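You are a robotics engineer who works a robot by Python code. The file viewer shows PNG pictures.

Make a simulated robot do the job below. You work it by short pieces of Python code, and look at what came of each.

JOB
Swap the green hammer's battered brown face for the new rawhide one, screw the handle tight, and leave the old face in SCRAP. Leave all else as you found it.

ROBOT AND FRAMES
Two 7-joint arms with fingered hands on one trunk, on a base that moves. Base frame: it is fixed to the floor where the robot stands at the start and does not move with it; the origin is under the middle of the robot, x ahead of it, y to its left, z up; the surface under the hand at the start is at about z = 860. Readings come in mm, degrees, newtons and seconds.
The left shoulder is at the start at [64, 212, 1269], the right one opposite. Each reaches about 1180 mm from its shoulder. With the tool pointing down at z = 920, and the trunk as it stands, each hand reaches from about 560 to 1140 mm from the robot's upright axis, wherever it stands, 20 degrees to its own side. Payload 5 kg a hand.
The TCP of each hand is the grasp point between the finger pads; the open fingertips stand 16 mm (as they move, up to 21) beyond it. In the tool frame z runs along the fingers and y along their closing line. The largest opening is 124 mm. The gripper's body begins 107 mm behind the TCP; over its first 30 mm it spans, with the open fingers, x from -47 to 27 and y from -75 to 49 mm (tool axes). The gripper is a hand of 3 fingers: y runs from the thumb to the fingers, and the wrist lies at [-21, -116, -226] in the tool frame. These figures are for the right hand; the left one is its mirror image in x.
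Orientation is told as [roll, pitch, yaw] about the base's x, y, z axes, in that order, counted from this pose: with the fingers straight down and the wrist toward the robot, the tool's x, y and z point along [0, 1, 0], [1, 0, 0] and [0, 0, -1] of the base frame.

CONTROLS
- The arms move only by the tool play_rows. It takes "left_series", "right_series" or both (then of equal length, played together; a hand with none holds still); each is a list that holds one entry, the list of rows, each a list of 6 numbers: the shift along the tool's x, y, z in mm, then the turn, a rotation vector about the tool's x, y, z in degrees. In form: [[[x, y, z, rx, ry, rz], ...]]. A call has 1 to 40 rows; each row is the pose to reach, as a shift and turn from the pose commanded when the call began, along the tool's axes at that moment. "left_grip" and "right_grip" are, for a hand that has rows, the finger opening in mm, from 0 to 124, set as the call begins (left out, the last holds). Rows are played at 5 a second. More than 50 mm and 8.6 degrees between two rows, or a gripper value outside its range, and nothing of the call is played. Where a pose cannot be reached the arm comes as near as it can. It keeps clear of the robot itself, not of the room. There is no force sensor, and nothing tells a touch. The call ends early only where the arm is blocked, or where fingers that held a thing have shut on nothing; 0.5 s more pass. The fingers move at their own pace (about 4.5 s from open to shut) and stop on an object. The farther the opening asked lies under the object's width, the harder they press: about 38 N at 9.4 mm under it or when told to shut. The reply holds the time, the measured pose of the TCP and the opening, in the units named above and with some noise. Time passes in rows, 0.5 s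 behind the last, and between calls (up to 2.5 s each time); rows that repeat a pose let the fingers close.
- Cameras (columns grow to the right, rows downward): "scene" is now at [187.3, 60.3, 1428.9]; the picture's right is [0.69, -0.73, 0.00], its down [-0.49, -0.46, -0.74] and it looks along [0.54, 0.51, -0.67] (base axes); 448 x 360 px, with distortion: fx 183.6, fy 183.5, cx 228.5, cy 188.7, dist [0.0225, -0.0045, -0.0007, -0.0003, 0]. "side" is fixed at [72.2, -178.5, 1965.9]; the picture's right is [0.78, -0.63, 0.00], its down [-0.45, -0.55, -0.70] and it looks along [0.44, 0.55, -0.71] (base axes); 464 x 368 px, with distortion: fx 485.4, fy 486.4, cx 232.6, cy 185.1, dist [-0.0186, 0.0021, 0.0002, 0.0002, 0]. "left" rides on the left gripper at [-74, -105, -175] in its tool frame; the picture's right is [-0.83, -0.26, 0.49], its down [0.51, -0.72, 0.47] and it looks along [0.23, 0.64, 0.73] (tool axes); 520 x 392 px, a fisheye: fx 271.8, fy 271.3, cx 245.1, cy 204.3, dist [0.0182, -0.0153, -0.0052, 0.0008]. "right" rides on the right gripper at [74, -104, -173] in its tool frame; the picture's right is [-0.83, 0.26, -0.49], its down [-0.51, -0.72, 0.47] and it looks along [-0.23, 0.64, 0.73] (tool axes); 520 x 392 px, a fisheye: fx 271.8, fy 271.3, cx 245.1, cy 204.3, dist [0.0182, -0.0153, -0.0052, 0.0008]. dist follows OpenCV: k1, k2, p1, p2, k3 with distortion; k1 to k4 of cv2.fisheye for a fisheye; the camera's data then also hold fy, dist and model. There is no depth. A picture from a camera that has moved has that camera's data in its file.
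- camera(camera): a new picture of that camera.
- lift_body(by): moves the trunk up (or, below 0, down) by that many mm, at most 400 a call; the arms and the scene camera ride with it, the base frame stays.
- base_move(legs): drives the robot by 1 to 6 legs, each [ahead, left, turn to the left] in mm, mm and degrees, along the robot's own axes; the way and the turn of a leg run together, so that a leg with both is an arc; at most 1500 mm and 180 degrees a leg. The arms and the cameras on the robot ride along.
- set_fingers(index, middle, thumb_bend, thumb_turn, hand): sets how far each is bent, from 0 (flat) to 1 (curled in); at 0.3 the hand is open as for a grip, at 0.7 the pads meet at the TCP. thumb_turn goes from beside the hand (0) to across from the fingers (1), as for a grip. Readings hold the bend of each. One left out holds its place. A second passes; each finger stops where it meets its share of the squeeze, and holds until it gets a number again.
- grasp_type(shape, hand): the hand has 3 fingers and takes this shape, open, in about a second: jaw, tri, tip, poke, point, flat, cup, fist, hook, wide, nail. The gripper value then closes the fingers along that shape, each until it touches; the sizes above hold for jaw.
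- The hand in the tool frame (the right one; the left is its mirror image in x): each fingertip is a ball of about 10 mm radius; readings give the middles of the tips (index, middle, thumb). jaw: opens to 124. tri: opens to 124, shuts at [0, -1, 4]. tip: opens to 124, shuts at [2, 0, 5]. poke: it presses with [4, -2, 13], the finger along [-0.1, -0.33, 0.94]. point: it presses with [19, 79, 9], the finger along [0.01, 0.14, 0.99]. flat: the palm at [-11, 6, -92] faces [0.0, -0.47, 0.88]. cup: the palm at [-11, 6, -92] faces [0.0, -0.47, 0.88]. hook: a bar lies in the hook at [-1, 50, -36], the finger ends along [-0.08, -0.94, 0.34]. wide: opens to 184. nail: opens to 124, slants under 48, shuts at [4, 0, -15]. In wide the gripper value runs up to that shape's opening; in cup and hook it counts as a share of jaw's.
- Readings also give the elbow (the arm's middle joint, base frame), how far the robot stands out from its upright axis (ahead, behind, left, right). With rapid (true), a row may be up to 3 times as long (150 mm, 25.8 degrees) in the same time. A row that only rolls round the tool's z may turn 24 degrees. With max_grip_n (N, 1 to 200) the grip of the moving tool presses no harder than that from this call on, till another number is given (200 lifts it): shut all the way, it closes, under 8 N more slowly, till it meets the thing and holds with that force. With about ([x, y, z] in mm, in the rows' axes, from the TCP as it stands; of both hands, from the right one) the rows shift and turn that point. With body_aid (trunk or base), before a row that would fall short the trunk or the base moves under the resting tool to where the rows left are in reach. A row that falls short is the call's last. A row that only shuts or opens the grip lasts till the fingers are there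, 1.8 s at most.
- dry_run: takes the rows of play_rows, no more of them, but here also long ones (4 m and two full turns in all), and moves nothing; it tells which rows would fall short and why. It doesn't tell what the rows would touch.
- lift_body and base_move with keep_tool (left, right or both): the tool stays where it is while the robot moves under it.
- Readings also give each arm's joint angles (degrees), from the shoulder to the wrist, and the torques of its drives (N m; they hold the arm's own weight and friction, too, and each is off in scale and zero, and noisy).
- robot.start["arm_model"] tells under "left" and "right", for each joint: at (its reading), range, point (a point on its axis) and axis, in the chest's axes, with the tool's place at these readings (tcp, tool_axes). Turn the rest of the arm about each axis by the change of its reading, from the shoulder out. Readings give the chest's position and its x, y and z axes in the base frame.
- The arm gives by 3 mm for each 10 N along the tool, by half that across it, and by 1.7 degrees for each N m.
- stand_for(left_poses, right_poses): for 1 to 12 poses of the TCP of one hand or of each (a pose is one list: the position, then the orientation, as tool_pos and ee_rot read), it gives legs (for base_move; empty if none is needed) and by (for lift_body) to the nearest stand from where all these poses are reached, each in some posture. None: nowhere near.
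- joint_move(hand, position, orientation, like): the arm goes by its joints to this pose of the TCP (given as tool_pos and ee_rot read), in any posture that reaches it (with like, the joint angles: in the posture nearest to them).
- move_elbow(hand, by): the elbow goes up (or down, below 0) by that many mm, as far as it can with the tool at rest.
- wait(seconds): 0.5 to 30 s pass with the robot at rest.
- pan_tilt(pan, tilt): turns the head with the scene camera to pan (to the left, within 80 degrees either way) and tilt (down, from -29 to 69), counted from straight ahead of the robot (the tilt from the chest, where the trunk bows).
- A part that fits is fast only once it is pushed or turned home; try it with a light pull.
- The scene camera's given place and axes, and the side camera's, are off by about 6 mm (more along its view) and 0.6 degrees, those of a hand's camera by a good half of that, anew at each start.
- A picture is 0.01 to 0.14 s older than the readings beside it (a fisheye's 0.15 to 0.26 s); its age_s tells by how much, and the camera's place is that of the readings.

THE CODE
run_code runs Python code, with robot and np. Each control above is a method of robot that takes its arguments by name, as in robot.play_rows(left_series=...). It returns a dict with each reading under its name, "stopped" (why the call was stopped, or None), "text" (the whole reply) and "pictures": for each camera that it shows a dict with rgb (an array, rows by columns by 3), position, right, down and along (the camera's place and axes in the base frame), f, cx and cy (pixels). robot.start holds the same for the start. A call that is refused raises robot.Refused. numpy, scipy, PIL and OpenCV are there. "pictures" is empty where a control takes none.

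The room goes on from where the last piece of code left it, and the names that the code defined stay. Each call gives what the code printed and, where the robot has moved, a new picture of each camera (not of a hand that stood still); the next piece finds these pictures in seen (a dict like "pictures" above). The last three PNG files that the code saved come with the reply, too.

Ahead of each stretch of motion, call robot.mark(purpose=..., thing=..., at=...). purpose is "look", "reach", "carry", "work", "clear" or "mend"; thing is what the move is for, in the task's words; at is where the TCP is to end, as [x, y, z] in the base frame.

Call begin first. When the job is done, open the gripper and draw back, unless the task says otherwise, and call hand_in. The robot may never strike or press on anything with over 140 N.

Request:
begin()

```text
The code runs in /workdir/runs/start0.
time_s: 0.0
left_tool_pos: [490.8, 558.6, 1116.7]
left_ee_rot: [0.0, 0.0, 0.0]
left_width: 123.4
left_shape: jaw
left_bend: [0.3, 0.3, 0.3, 0.97]
left_fingertips: [[-8.8, 71.2, 4.5], [16.1, 71.2, 4.9], [1.0, -71.6, 2.0]]
left_joint angles: [7.7, 62.3, 48.6, 125.3, 72.2, -92.4, 13.2]
left_joint torques: [9.22, 34.11, 13.13, 2.12, -0.02, 1.35, 0.02]
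left_elbow: [31.9, 651.2, 1071.9]
right_tool_pos: [751.8, 9.4, 1023.5]
right_ee_rot: [0.0, 0.0, -0.1]
right_width: 124.0
right_shape: jaw
right_bend: [0.3, 0.3, 0.3, 0.97]
right_fingertips: [[8.8, 71.4, 3.8], [-16.1, 71.8, 4.5], [0.2, -71.6, 1.4]]
right_joint angles: [68.5, 7.3, -32.1, 107.1, 10.5, -108.9, 34.9]
right_joint torques: [38.85, -6.14, 9.96, 10.17, -0.67, 1.25, 0.03]
right_elbow: [414.4, -251.8, 949.7]
trunk travel left (down, up): [-461.0, 102.0]
robot x, y, heading: [0.8, -0.9, 0.4]
stands out: [847.0, 260.0, 731.0, 332.0]
chest position: [46.1, -0.8, 1277.7]
chest axes: [[0.91, 0.0, -0.4146], [0.0, 1.0, 0.0], [0.4146, 0.0, 0.91]]
head pan, tilt: [43.3, 42.1]
at 0 s; pictures: scene, right, left, side
```

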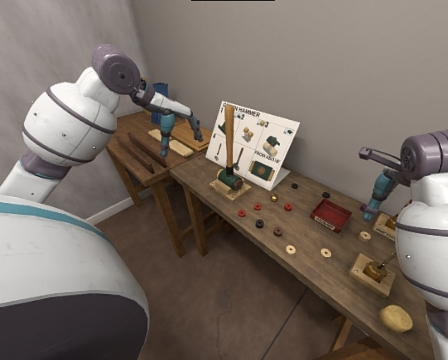

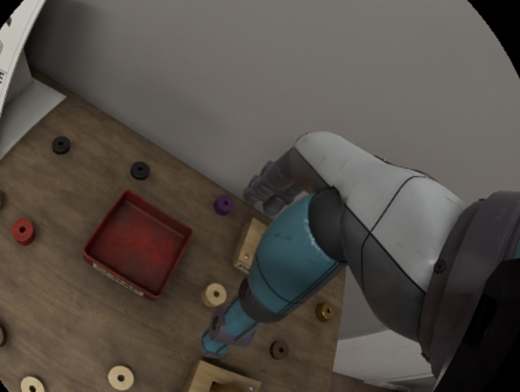

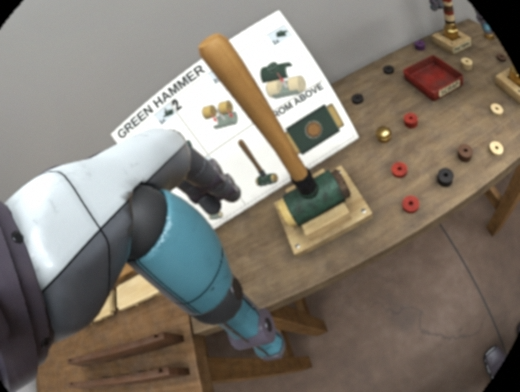

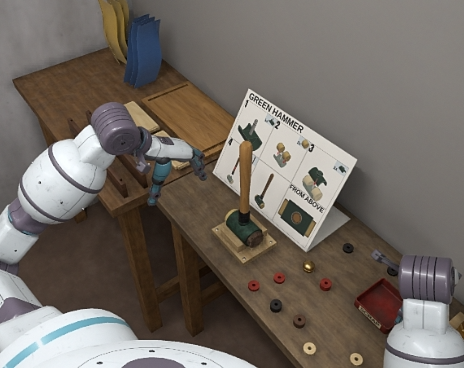

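```python
from PIL import Image
import cv2, os
print(os.getcwd())
S=robot.start
print(S.keys())
P=S['pictures']
for k,v in P.items():
    print(k,{a:(b if a!='rgb' else b.shape) for a,b in v.items()})
def save(name,img,box=None,sc=3):
    if box is not None:
        img=img[box[1]:box[3],box[0]:box[2]]
    img=np.clip(img,0,255).astype(np.uint8)
    Image.fromarray(img).resize((int(img.shape[1]*sc),int(img.shape[0]*sc)),Image.LANCZOS).save(name)
save('a.png',P['side']['rgb'],(190,80,370,280),6)
save('b.png',P['left']['rgb'],(100,0,400,270),4)
save('c.png',P['scene']['rgb'],(190,90,448,350),4)
print(S['arm_model'])
```

```text
/workdir/runs/start0
dict_keys(['stopped', 'text', 'time_s', 'left_tool_pos', 'left_ee_rot', 'left_width', 'left_shape', 'left_bend', 'left_fingertips', 'left_joint angles', 'left_joint torques', 'left_elbow', 'right_tool_pos', 'right_ee_rot', 'right_width', 'right_shape', 'right_bend', 'right_fingertips', 'right_joint angles', 'right_joint torques', 'right_elbow', 'trunk travel left (down, up)', 'robot x, y, heading', 'stands out', 'chest position', 'chest axes', 'head pan, tilt', 'pictures', 'arm_model'])
scene {'position': array([ 187.3,   60.3, 1428.9]), 'right': array([ 0.686 , -0.7276,  0.    ]), 'down': array([-0.4875, -0.4596, -0.7424]), 'along': array([ 0.5401,  0.5093, -0.67  ]), 'f': 183.6, 'cx': 228.5, 'cy': 188.7, 'fy': 183.5, 'dist': array([ 0.0225, -0.0045, -0.0007, -0.0003,  0.    ]), 'model': 'radial', 'age_s': 0.039, 'rgb': (360, 448, 3)}
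right {'position': array([ 649. ,   80.6, 1198.1]), 'right': array([ 0.2608, -0.8301,  0.4928]), 'down': array([-0.7229, -0.5063, -0.4701]), 'along': array([ 0.6398, -0.2336, -0.7322]), 'f': 271.8, 'cx': 245.1, 'cy': 204.3, 'fy': 271.3, 'dist': array([ 0.0182, -0.0153, -0.0052,  0.0008]), 'model': 'fisheye', 'age_s': 0.169, 'rgb': (392, 520, 3)}
left {'position': array([ 385.1,  485.6, 1292.1]), 'right': array([-0.2627, -0.8297, -0.4927]), 'down': array([-0.7216,  0.5079, -0.4705]), 'along': array([ 0.6405,  0.232 , -0.7321]), 'f': 271.8, 'cx': 245.1, 'cy': 204.3, 'fy': 271.3, 'dist': array([ 0.0182, -0.0153, -0.0052,  0.0008]), 'model': 'fisheye', 'age_s': 0.23, 'rgb': (392, 520, 3)}
side {'position': array([  72.2, -178.5, 1965.9]), 'right': array([ 0.7777, -0.6286,  0.    ]), 'down': array([-0.4466, -0.5526, -0.7037]), 'along': array([ 0.4423,  0.5473, -0.7105]), 'f': 485.4, 'cx': 232.6, 'cy': 185.1, 'fy': 486.4, 'dist': array([-0.0186,  0.0021,  0.0002,  0.0002,  0.    ]), 'model': 'radial', 'age_s': 0.027, 'rgb': (368, 464, 3)}
{'left': {'at': [7.66, 62.32, 48.6, 125.32, 72.18, -92.43, 13.18], 'range': [[-66.0, 170.0], [-23.0, 147.0], [-147.0, 147.0], [2.0, 144.0], [-164.0, 164.0], [-115.0, 115.0], [-172.0, 172.0]], 'point': [[20.0, 127.9, 0.0], [20.0, 211.7, 0.0], [28.9, 338.8, -66.1], [70.0, 647.9, -193.4], [143.9, 648.9, -67.8], [272.0, 580.5, 195.1], [320.4, 580.5, 168.8]], 'axis': [[0.0, -1.0, 0.0], [0.9911, 0.0, 0.1332], [-0.0619, -0.8856, 0.4604], [0.8214, -0.3072, -0.4805], [-0.4268, 0.2278, -0.8752], [-0.1087, -0.9737, -0.2004], [-0.8788, 0.0, 0.4771]], 'slides': [False, False, False, False, False, False, False], 'tcp': [470.9, 559.2, 37.9], 'tool_axes': [[-0.0001, 1.0, 0.0], [0.9099, 0.0001, 0.4147], [0.4147, 0.0, -0.9099]]}, 'right': {'at': [68.5, 7.32, -32.06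, 107.06, 10.48, -108.91, 34.87], 'range': [[-66.0, 170.0], [-23.0, 147.0], [-147.0, 147.0], [2.0, 144.0], [-164.0, 164.0], [-115.0, 115.0], [-172.0, 172.0]], 'point': [[20.0, -128.0, 0.0], [20.0, -211.7, 0.0], [152.4, -230.0, -52.2], [474.9, -253.8, -146.4], [522.7, -176.2, -32.6], [548.6, -13.9, 218.6], [596.9, -13.9, 192.4]], 'axis': [[0.0, -1.0, 0.0], [-0.3664, 0.0, -0.9305], [0.9229, -0.1275, -0.3634], [0.094, -0.8406, 0.5335], [0.0863, 0.5407, 0.8368], [0.2727, -0.8206, 0.5022], [0.8785, -0.0004, -0.4777]], 'slides': [False, False, False, False, False, False, False], 'tcp': [747.4, 7.4, 61.3], 'tool_axes': [[0.0005, 1.0, 0.0002], [0.9102, -0.0005, 0.4141], [0.4141, -0.0001, -0.9102]]}}
at 0 s; pictures: a.png, b.png, c.png
```

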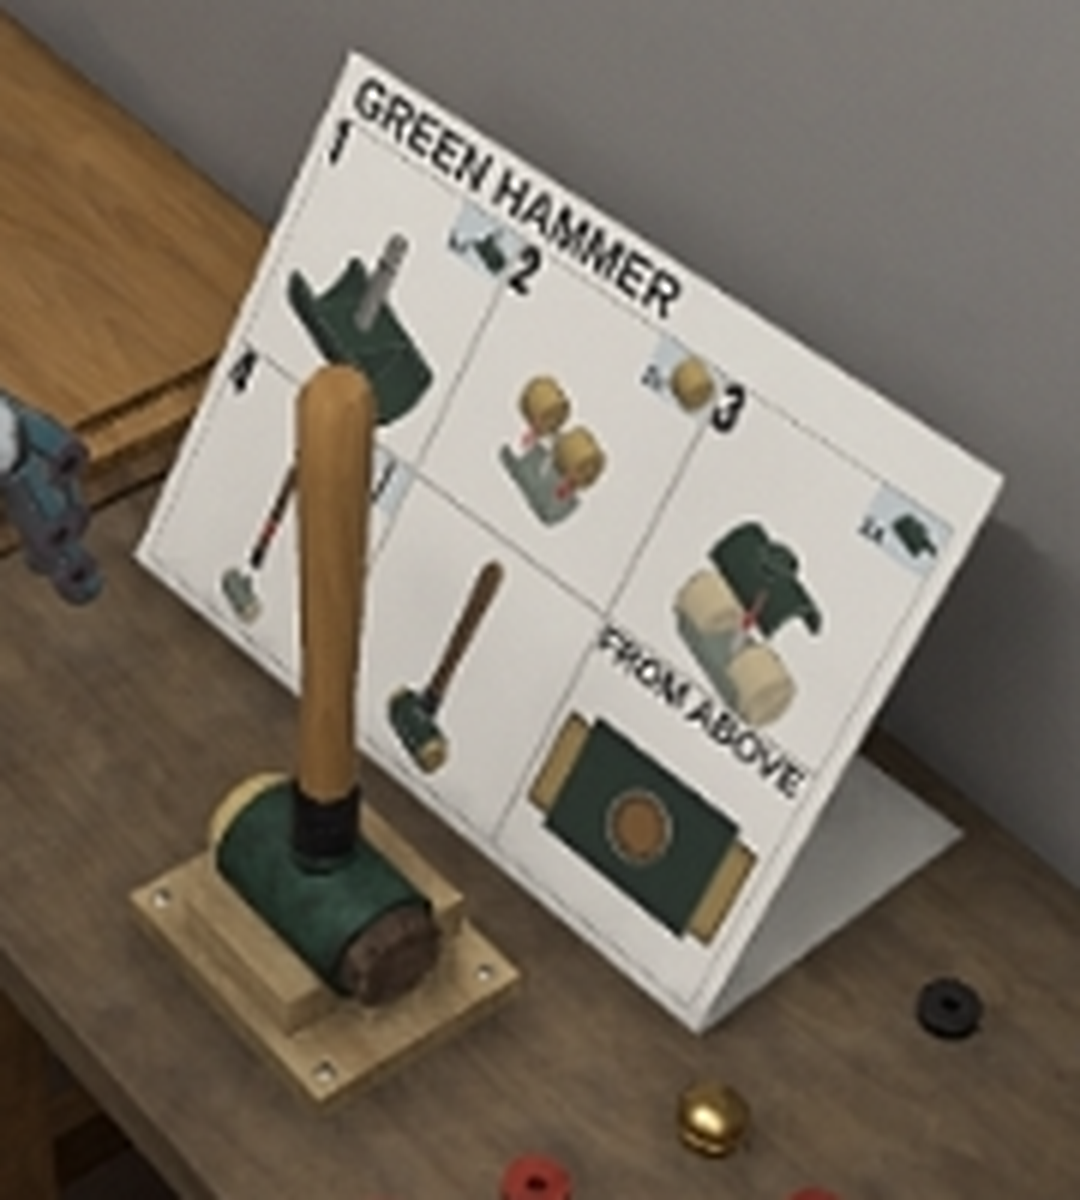

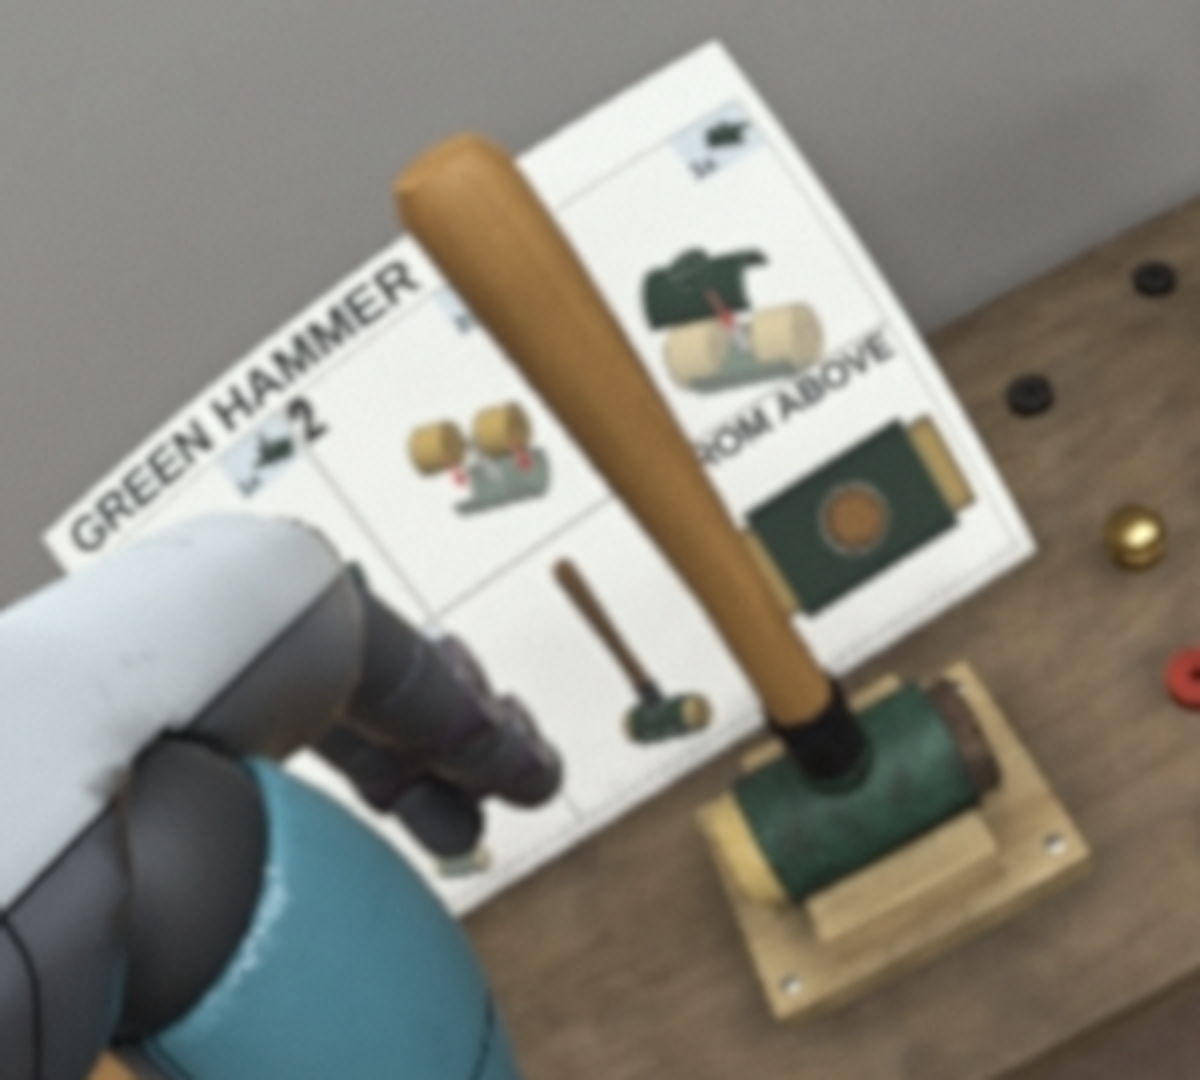

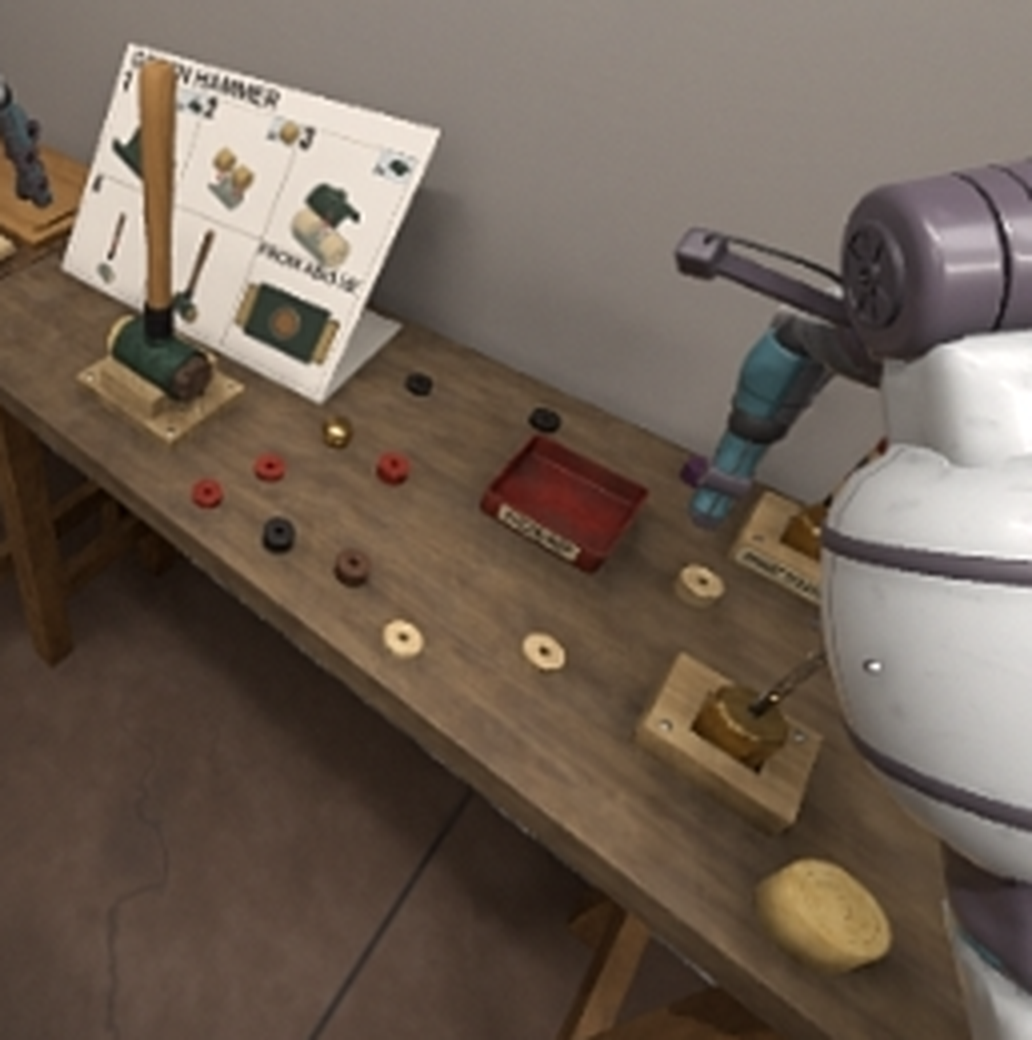

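```python
from scipy.spatial.transform import Rotation as Rot
from scipy.optimize import least_squares
from PIL import ImageDraw
np.set_printoptions(precision=2,suppress=True,linewidth=150)
def camR(c):
    R=np.array([c['right'],c['down'],c['along']],float)
    u,s,vt=np.linalg.svd(R); return u@vt
def K(c): return np.array([[c['f'],0,c['cx']],[0,c['fy'],c['cy']],[0,0,1.]])
def proj(c,X):
    X=np.atleast_2d(np.array(X,float))
    p=(X-np.array(c['position']))@camR(c).T
    d=np.array(c['dist'],float)
    if c['model']=='fisheye':
        r=np.hypot(p[:,0],p[:,1]); th=np.arctan2(r,p[:,2])
        td=th*(1+d[0]*th**2+d[1]*th**4+d[2]*th**6+d[3]*th**8)
        x=p[:,0]/np.maximum(r,1e-9)*td; y=p[:,1]/np.maximum(r,1e-9)*td
    else:
        a=p[:,0]/p[:,2]; b=p[:,1]/p[:,2]; r2=a*a+b*b
        k=1+d[0]*r2+d[1]*r2**2+d[4]*r2**3
        x=a*k+2*d[2]*a*b+d[3]*(r2+2*a*a); y=b*k+d[2]*(r2+2*b*b)+2*d[3]*a*b
    return np.stack([c['f']*x+c['cx'],c['fy']*y+c['cy']],1)
def ray(c,uv):
    uv=np.array(uv,float).reshape(-1,1,2)
    d=np.array(c['dist'],float)
    if c['model']=='fisheye':
        x=(uv[:,0,0]-c['cx'])/c['f']; y=(uv[:,0,1]-c['cy'])/c['fy']; td=np.hypot(x,y); th=td.copy()
        for i in range(30): th=td/(1+d[0]*th**2+d[1]*th**4+d[2]*th**6+d[3]*th**8)
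        v=np.stack([x/np.maximum(td,1e-9)*np.sin(th),y/np.maximum(td,1e-9)*np.sin(th),np.cos(th)],1)
    else:
        n=cv2.undistortPoints(uv,K(c),d).reshape(-1,2); v=np.c_[n,np.ones(len(n))]
    v=v@camR(c); v/=np.linalg.norm(v,axis=1,keepdims=True)
    return v if len(v)>1 else v[0]
def onz(c,uv,z):
    d=ray(c,uv); o=np.array(c['position'],float)
    return o+d*((z-o[2])/d[...,2:3])
def tri(obs):
    A=np.zeros((3,3)); b=np.zeros(3)
    for c,uv in obs:
        d=ray(c,uv); M=np.eye(3)-np.outer(d,d); A+=M; b+=M@np.array(c['position'])
    X=np.linalg.solve(A,b)
    return X,[np.round(proj(c,X)[0]-np.array(uv),1) for c,uv in obs]
def avg(name,n=8):
    L=[robot.camera(camera=name)['pictures'][name] for i in range(n)]
    c=dict(L[-1]); c['rgb']=np.mean([l['rgb'].astype(float) for l in L],0)
    for k in ['position','right','down','along']: c[k]=np.mean([l[k] for l in L],0)
    return c
def view(name,c,box=None,sc=4,pts=None,lines=None,grid=10,gain=1.0,gamma=1.0):
    img=c['rgb'].astype(float)
    if box is None: box=(0,0,img.shape[1],img.shape[0])
    box=[max(0,int(box[0])),max(0,int(box[1])),min(img.shape[1],int(box[2])),min(img.shape[0],int(box[3]))]
    sub=img[box[1]:box[3],box[0]:box[2]]*gain
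    sub=255*(np.clip(sub,0,255)/255)**gamma
    im=Image.fromarray(sub.astype(np.uint8)).resize((int(sub.shape[1]*sc),int(sub.shape[0]*sc)),Image.BICUBIC)
    d=ImageDraw.Draw(im)
    T=lambda p:((p[0]-box[0]+.5)*sc,(p[1]-box[1]+.5)*sc)
    if grid:
        for x in range((box[0]//grid+1)*grid,box[2],grid):
            X=T((x,0))[0]; d.line([(X,0),(X,6)],fill=(255,255,0)); d.text((X-8,7),str(x),fill=(255,255,0))
        for y in range((box[1]//grid+1)*grid,box[3],grid):
            Y=T((0,y))[1]; d.line([(0,Y),(6,Y)],fill=(255,255,0)); d.text((8,Y-5),str(y),fill=(255,255,0))
    if pts is not None:
        for p in proj(c,pts):
            x,y=T(p); d.ellipse([x-2,y-2,x+2,y+2],outline=(255,0,255))
    if lines is not None:
        for l in lines:
            d.line([T(p) for p in proj(c,l)],fill=(0,255,255),width=1)
    im.save(name)
    return lambda x,y:(x/sc-.5+box[0],y/sc-.5+box[1])
A0={k:avg(k,8) for k in ['scene','side','left','right']}
r=robot.camera(camera='side'); print(r['text'])
view('a.png',A0['side'],(200,130,290,270),8)
view('b.png',A0['left'],(265,150,385,265),9)
view('c.png',A0['scene'],(340,240,448,360),8)
```

```text
taken
at 0 s; pictures: a.png, b.png, c.png
```

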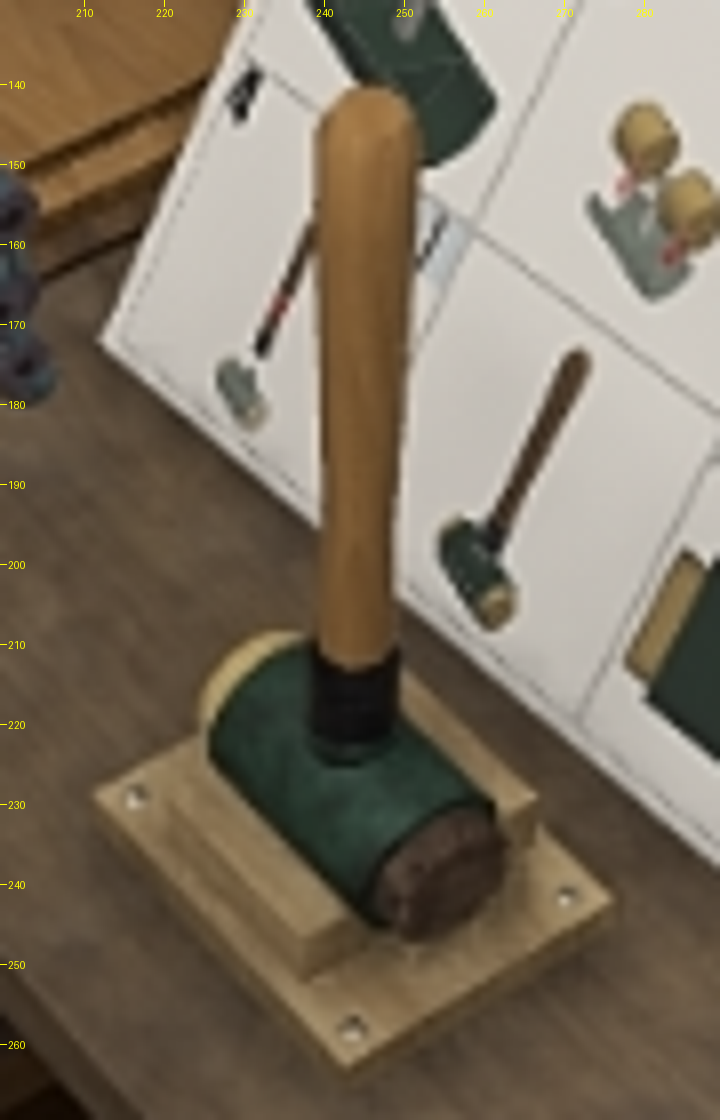

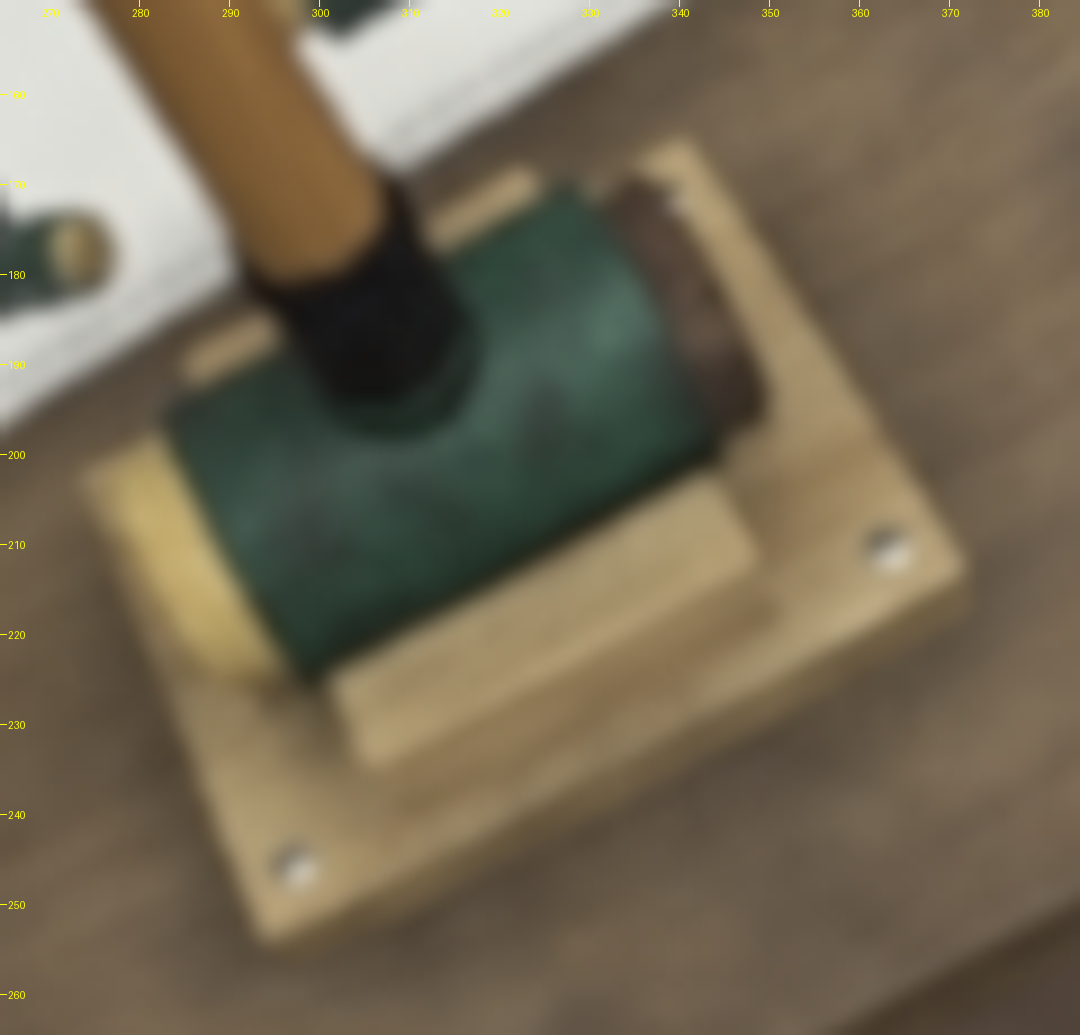

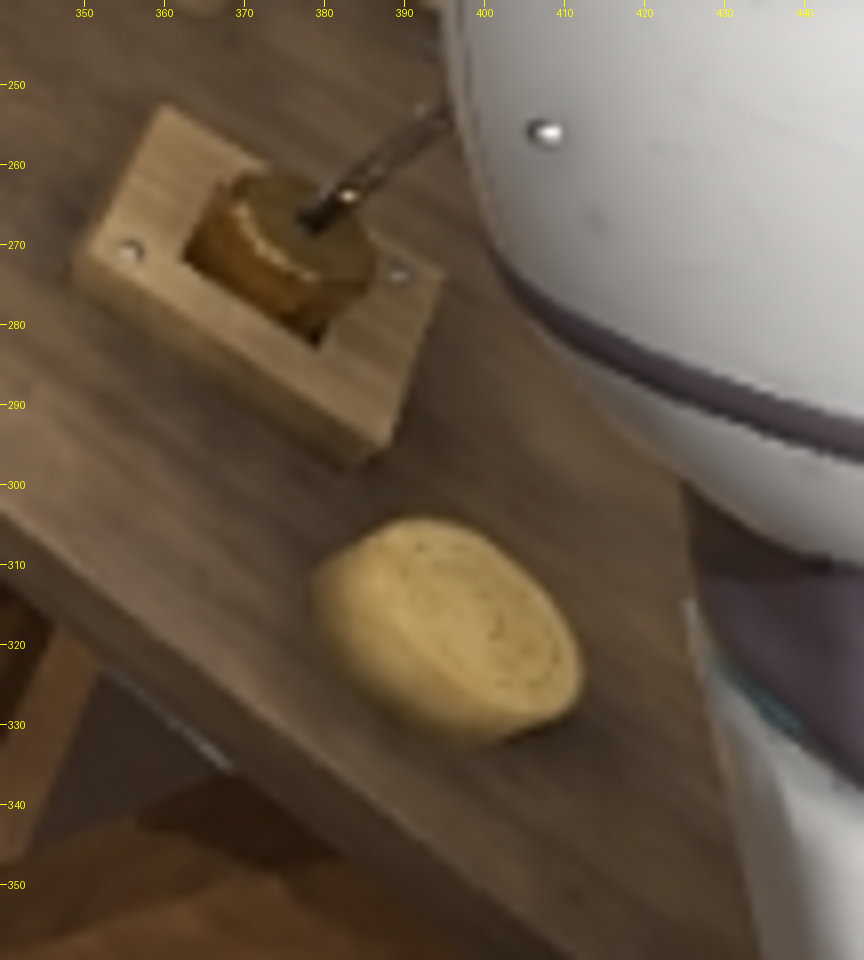

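```python
view('a.png',A0['scene'],(200,95,400,290),6)
view('b.png',A0['left'],(330,0,520,230),5)
view('c.png',A0['side'],(235,230,420,368),6)
```

```text
at 0 s; pictures: a.png, b.png, c.png
```

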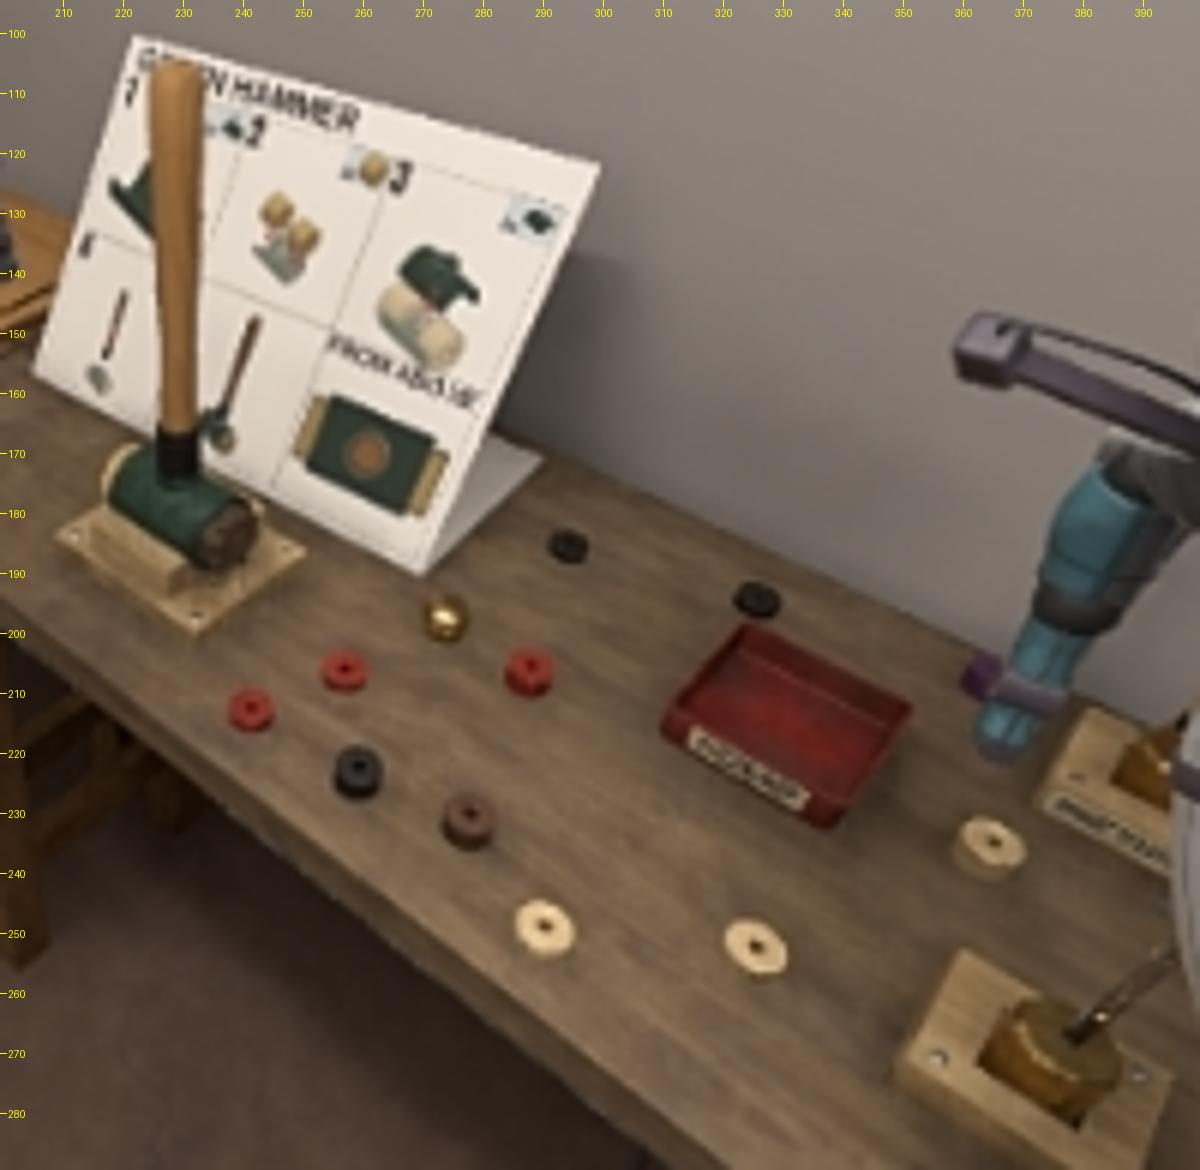

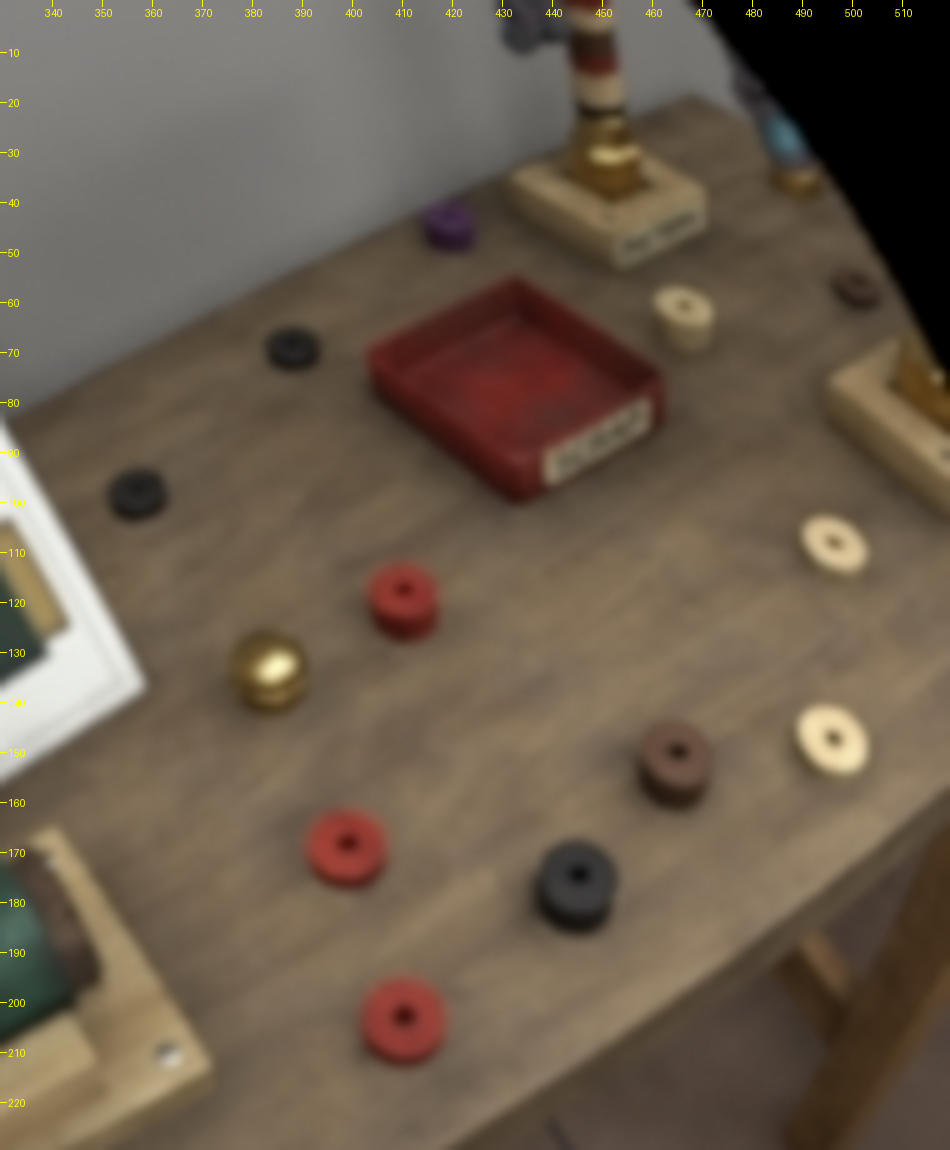

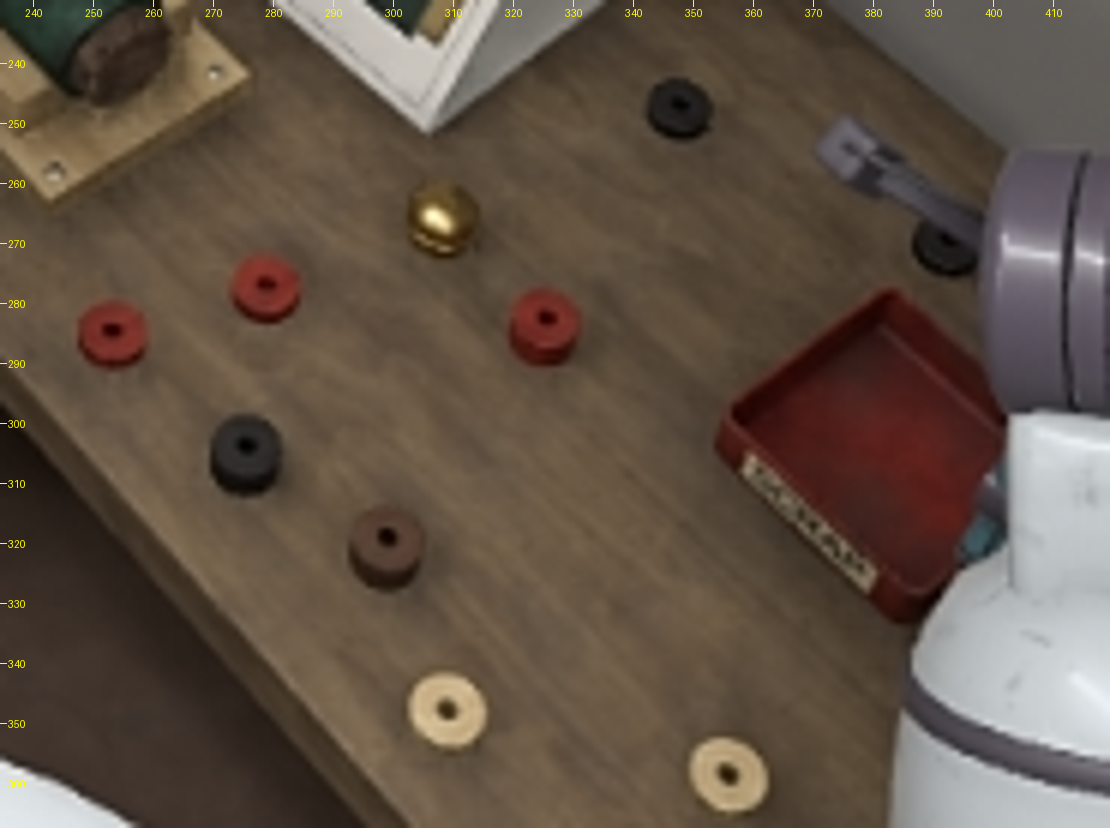

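```python
view('a.png',A0['right'],(0,110,360,392),3.3,gain=1.5,grid=20)
view('b.png',A0['left'],(170,0,370,200),5)
```

```text
at 0 s; pictures: a.png, b.png
```

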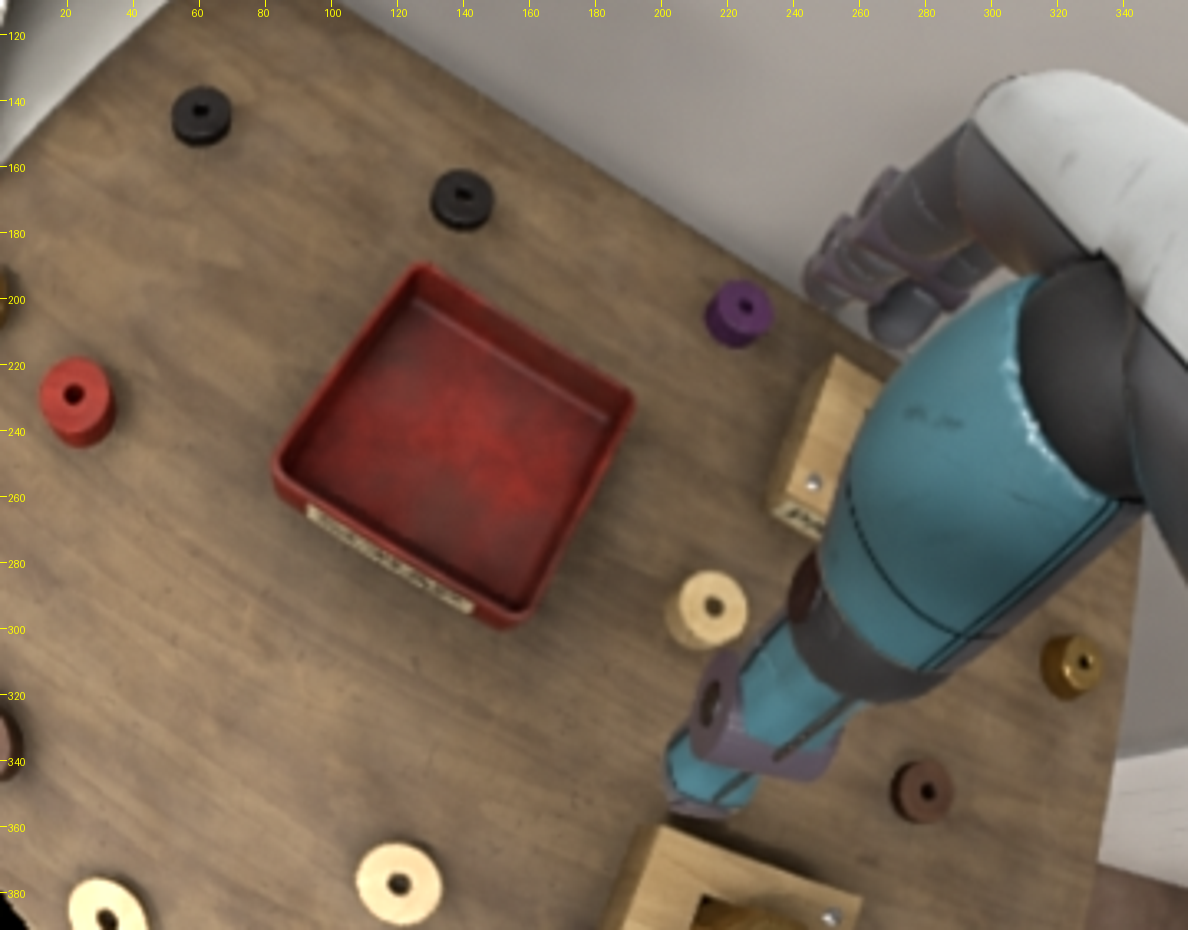

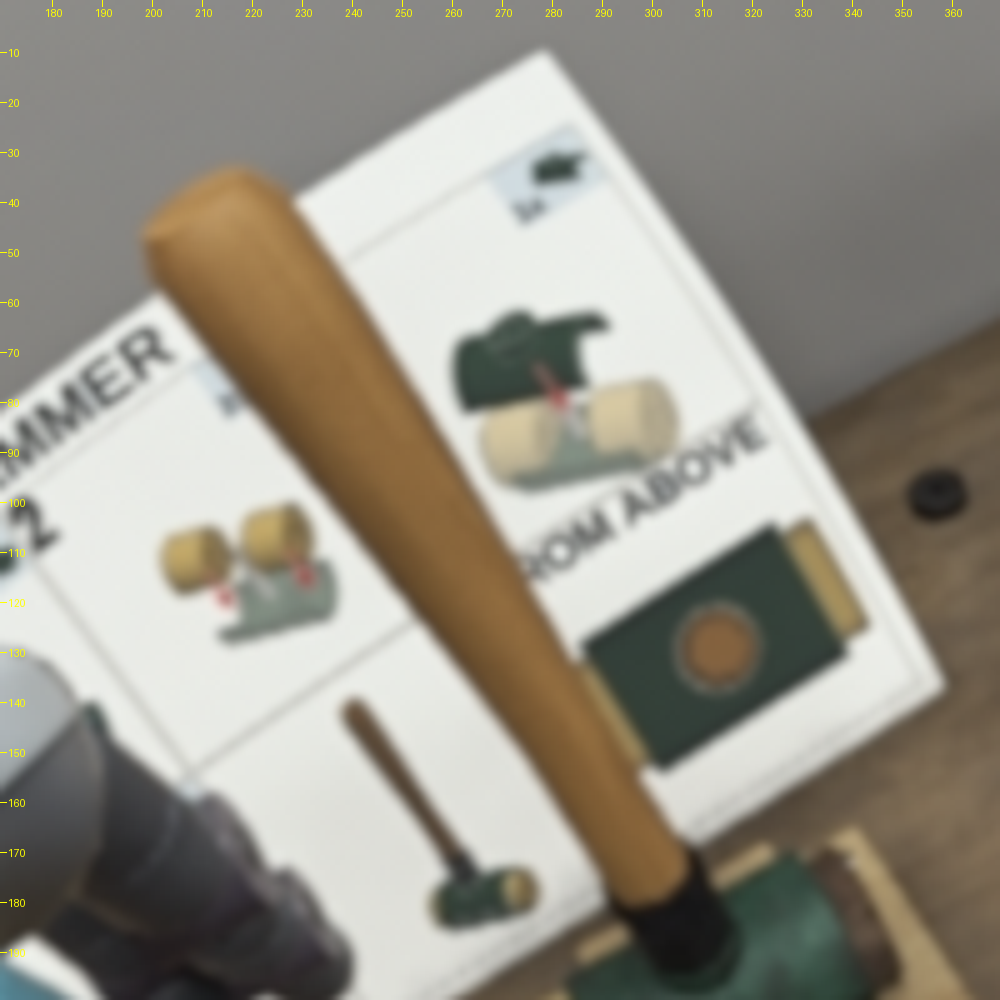

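```python
def U(box,sc,d): return {k:(v[0]/sc-.5+box[0],v[1]/sc-.5+box[1]) for k,v in d.items()}
OBS=[]  # (camname, camdict, {pt:uv})
OBS.append(('scene',A0['scene'],U((200,95),6,dict(red1=(251,707),red2=(345,668),red3=(531,665),black1=(359,766),brown=(470,814),cream1=(545,926),cream2=(757,946),cream3=(994,843),sNR=(196,614),sNL=(75,537),sFR=(286,549),cTR=(600,164),cBR=(422,575),cTL=(134,35),cBL=(32,371),jigR=(1139,1076),stN=(1077,777)))))
o=U((330,0),5,dict(red1=(405,1016),red2=(348,843),red3=(404,590),black1=(579,874),brown=(678,752),cream1=(833,738),cream2=(835,542),cream3=(685,306),cBR=(146,686)))
o.update(U((265,150),9,dict(sNL=(297,866),sNR=(888,549)))); o.update(U((170,0),5,dict(cTR=(546,47))))
OBS.append(('left',A0['left'],o))
o=U((235,230),6,dict(red1=(113,330),red2=(267,284),red3=(547,318),black1=(247,445),brown=(387,537),cream1=(447,709),cream2=(729,774),bf1=(680,104),cBR=(428,132)))
o.update(U((200,130),8,dict(sNL=(137,796),sNR=(352,1028),sFR=(567,896),cBL=(100,342)))); o.update(U((190,80),6,dict(cTL=(352,50),cTR=(1003,476))))
OBS.append(('side',A0['side'],o))
OBS.append(('right',A0['right'],U((0,110),3.3,dict(red3=(74,394),cream1=(107,920),cream2=(399,884),cream3=(714,607),bf1=(201,110),jigR=(831,917),stN=(814,483)))))
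CORR={k:np.zeros(6) for k in ['scene','side','left','right']}
def corr(c,d):
    R=camR(c); c2=dict(c)
    c2['position']=np.array(c['position'],float)+d[:3]@R
    R2=Rot.from_rotvec(np.radians(d[3:])).as_matrix().T@R
    c2['right'],c2['down'],c2['along']=R2
    return c2
def C(name,c): return corr(c,CORR[name])
def BA(verbose=True):
    names=sorted({k for _,_,o in OBS for k in o if sum(k in oo for _,_,oo in OBS)>1})
    X0=[tri([(c,o[k]) for n,c,o in OBS if k in o])[0] for k in names]
    cams=list(CORR)
    sig={'scene':[3.5,3.5,6,.4,.4,.4],'side':[3.5,3.5,6,.4,.4,.4],'left':[2,2,3,.22,.22,.22],'right':[2,2,3,.22,.22,.22]}
    def f(p):
        D=p[:24].reshape(4,6); X=p[24:].reshape(-1,3); res=[]
        for n,c,o in OBS:
            cc=corr(c,D[cams.index(n)]); ks=[k for k in o if k in names]
            res.append(((proj(cc,X[[names.index(k) for k in ks]])-np.array([o[k] for k in ks]))/0.3).ravel())
        for i,n in enumerate(cams): res.append(D[i]/np.array(sig[n]))
        return np.concatenate(res)
    s=least_squares(f,np.r_[np.zeros(24),np.ravel(X0)],loss='soft_l1')
    for i,n in enumerate(cams): CORR[n]=s.x[6*i:6*i+6]
    PT=dict(zip(names,s.x[24:].reshape(-1,3)))
    if verbose:
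        print('rms px',np.sqrt(np.mean(s.fun[:-24]**2))*.3, 'max',np.abs(s.fun[:-24]).max()*.3)
        for n in cams: print(n,CORR[n])
        for k in PT: print(k,PT[k])
    return PT
PT=BA()
```

```text
rms px 0.08624228494708443 max 0.4544315714915399
scene [ 1.38  6.44  7.2  -0.17 -0.03  0.49]
side [-0.03  0.31  1.7   0.02 -0.07 -0.17]
left [-0.23  1.35  0.44 -0.44 -0.09 -0.07]
right [ 1.79 -1.26 -2.94 -0.15  0.22  0.18]
bf1 [859.96 276.37 861.56]
black1 [572.64 266.3  868.64]
brown [588.7  197.43 868.71]
cBL [740.69 759.76 864.46]
cBR [758.9  342.44 854.57]
cTL [ 896.71  770.18 1119.81]
cTR [ 906.62  346.58 1121.64]
cream1 [558.07 129.75 860.35]
cream2 [625.28  40.83 860.55]
cream3 [776.59 -31.79 866.82]
jigR [ 669.03 -116.02  877.07]
red1 [568.84 349.75 860.7 ]
red2 [638.84 324.95 860.5 ]
red3 [719.15 230.6  868.27]
sFR [689.91 418.53 879.97]
sNL [606.12 558.51 865.58]
sNR [600.   428.28 869.03]
stN [844.59 -52.04 880.51]
at 0 s; pictures: none, as the robot has not moved
```

```python
B0={k:C(k,A0[k]) for k in A0}
u=lambda box,sc,p:(p[0]/sc-.5+box[0],p[1]/sc-.5+box[1])
sd=lambda *p:(B0['side'],u((200,130),8,p)); lf=lambda *p:(B0['left'],u((265,150),9,p)); lf2=lambda *p:(B0['left'],u((170,0),5,p)); scn=lambda *p:(B0['scene'],u((200,95),6,p))
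print('handle top',tri([sd(367,115),lf2(200,205),scn(176,70)]))
print('plate NL',tri([sd(92,795),lf(262,940),scn(53,535)]))
print('plate NR',tri([sd(346,1068),lf(968,568),scn(193,632)]))
print('plate FR',tri([sd(616,900),lf(683,137),scn(307,550)]))
print('cheek N outer R',tri([sd(300,938),lf(757,560)]))
print('cheek N outer L',tri([sd(165,790),lf(368,768)]))
print('cheek N inner R',tri([sd(347,912),lf(712,470)]))
print('cheek F outer R',tri([sd(538,797),lf(527,165)]))
print('ferrule top centre',tri([sd(357,640),lf(325,215),scn(178,425)]))
print('ferrule bottom centre',tri([sd(352,716),lf(382,330)]))
for nm,p in dict(a=(426,262),b=(636,400),c=(520,620),d=(272,462)).items():
    print('scrap',nm,onz(B0['right'],u((0,110),3.3,p),882))
print(tri([(B0['right'],u((0,110),3.3,(426,262))),(B0['side'],u((235,230),6,(890,288))),scn(748,624)]))
for z in (895,900,905,910): print('new face top',onz(B0['scene'],u((340,240),8,(480,620)),z))
# top-down orthophoto
def ortho(c,z,xr=(450,950),yr=(-350,850),res=1.0):
    xs=np.arange(xr[1],xr[0],-res); ys=np.arange(yr[1],yr[0],-res)
    X,Y=np.meshgrid(xs,ys,indexing='ij'); p=proj(c,np.c_[X.ravel(),Y.ravel(),np.full(X.size,z)]).astype(np.float32)
    return cv2.remap(c['rgb'].astype(np.float32),p[:,0].reshape(X.shape),p[:,1].reshape(X.shape),cv2.INTER_CUBIC)
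def saveortho(name,c,z,xr=(450,950),yr=(-350,850),res=1.0,g=50,gain=1.3):
    im=Image.fromarray(np.clip(ortho(c,z,xr,yr,res)*gain,0,255).astype(np.uint8)); d=ImageDraw.Draw(im)
    for x in range(int(np.ceil(xr[0]/g)*g),int(xr[1]),g):
        Y=(xr[1]-x)/res; d.line([(0,Y),(8,Y)],fill=(255,255,0)); d.text((10,Y-5),str(x),fill=(255,255,0))
    for y in range(int(np.ceil(yr[0]/g)*g),int(yr[1]),g):
        X=(yr[1]-y)/res; d.line([(X,0),(X,8)],fill=(255,255,0)); d.text((X-8,10),str(y),fill=(255,255,0))
    im.save(name)
saveortho('a.png',B0['scene'],854,xr=(400,1000),yr=(-350,950)); saveortho('b.png',B0['side'],854,xr=(300,1000),yr=(-50,1250))
```

```text
handle top (array([ 648.86,  489.41, 1214.18]), [array([0.1, 0.1]), array([0.5, 0.6]), array([-0. , -0.3])])
plate NL (array([594.55, 570.55, 865.63]), [array([ 0.1, -0.3]), array([0.3, 0.4]), array([0.1, 0.1])])
plate NR (array([587.32, 417.49, 869.52]), [array([-0.3, -0.4]), array([0.1, 0. ]), array([0.2, 0.2])])
plate FR (array([709.96, 413.69, 868.15]), [array([-0. , -0.4]), array([0.2, 0.1]), array([0. , 0.2])])
cheek N outer R (array([597.09, 453.23, 896.61]), [array([ 0.1, -0.1]), array([0.1, 0.2])])
cheek N outer L (array([600.21, 533.57, 897.48]), [array([ 0., -0.]), array([0., 0.])])
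cheek N inner R (array([616.92, 451.4 , 897.64]), [array([ 0.2, -0.3]), array([0.3, 0.5])])
cheek F outer R (array([702.04, 448.48, 897.36]), [array([ 0.1, -0.1]), array([0.1, 0.1])])
ferrule top centre (array([649.84, 489.49, 979.27]), [array([-0.2,  0.4]), array([-0.4,  0. ]), array([ 0.1, -0.2])])
ferrule bottom centre (array([650.78, 490.84, 941.02]), [array([ 0.2, -0.3]), array([0.5, 0.5])])
scrap a [843.36 139.4  882.  ]
scrap b [837.16  35.26 882.  ]
scrap c [731.99  40.63 882.  ]
scrap d [737.69 145.87 882.  ]
(array([844.16, 140.53, 878.44]), [array([-0.8,  0.5]), array([0.7, 0.2]), array([-0.2, -0.2])])
new face top [ 552.04 -148.41  895.  ]
new face top [ 548.58 -146.42  900.  ]
new face top [ 545.12 -144.43  905.  ]
new face top [ 541.66 -142.44  910.  ]
at 0 s; pictures: a.png, b.png
```

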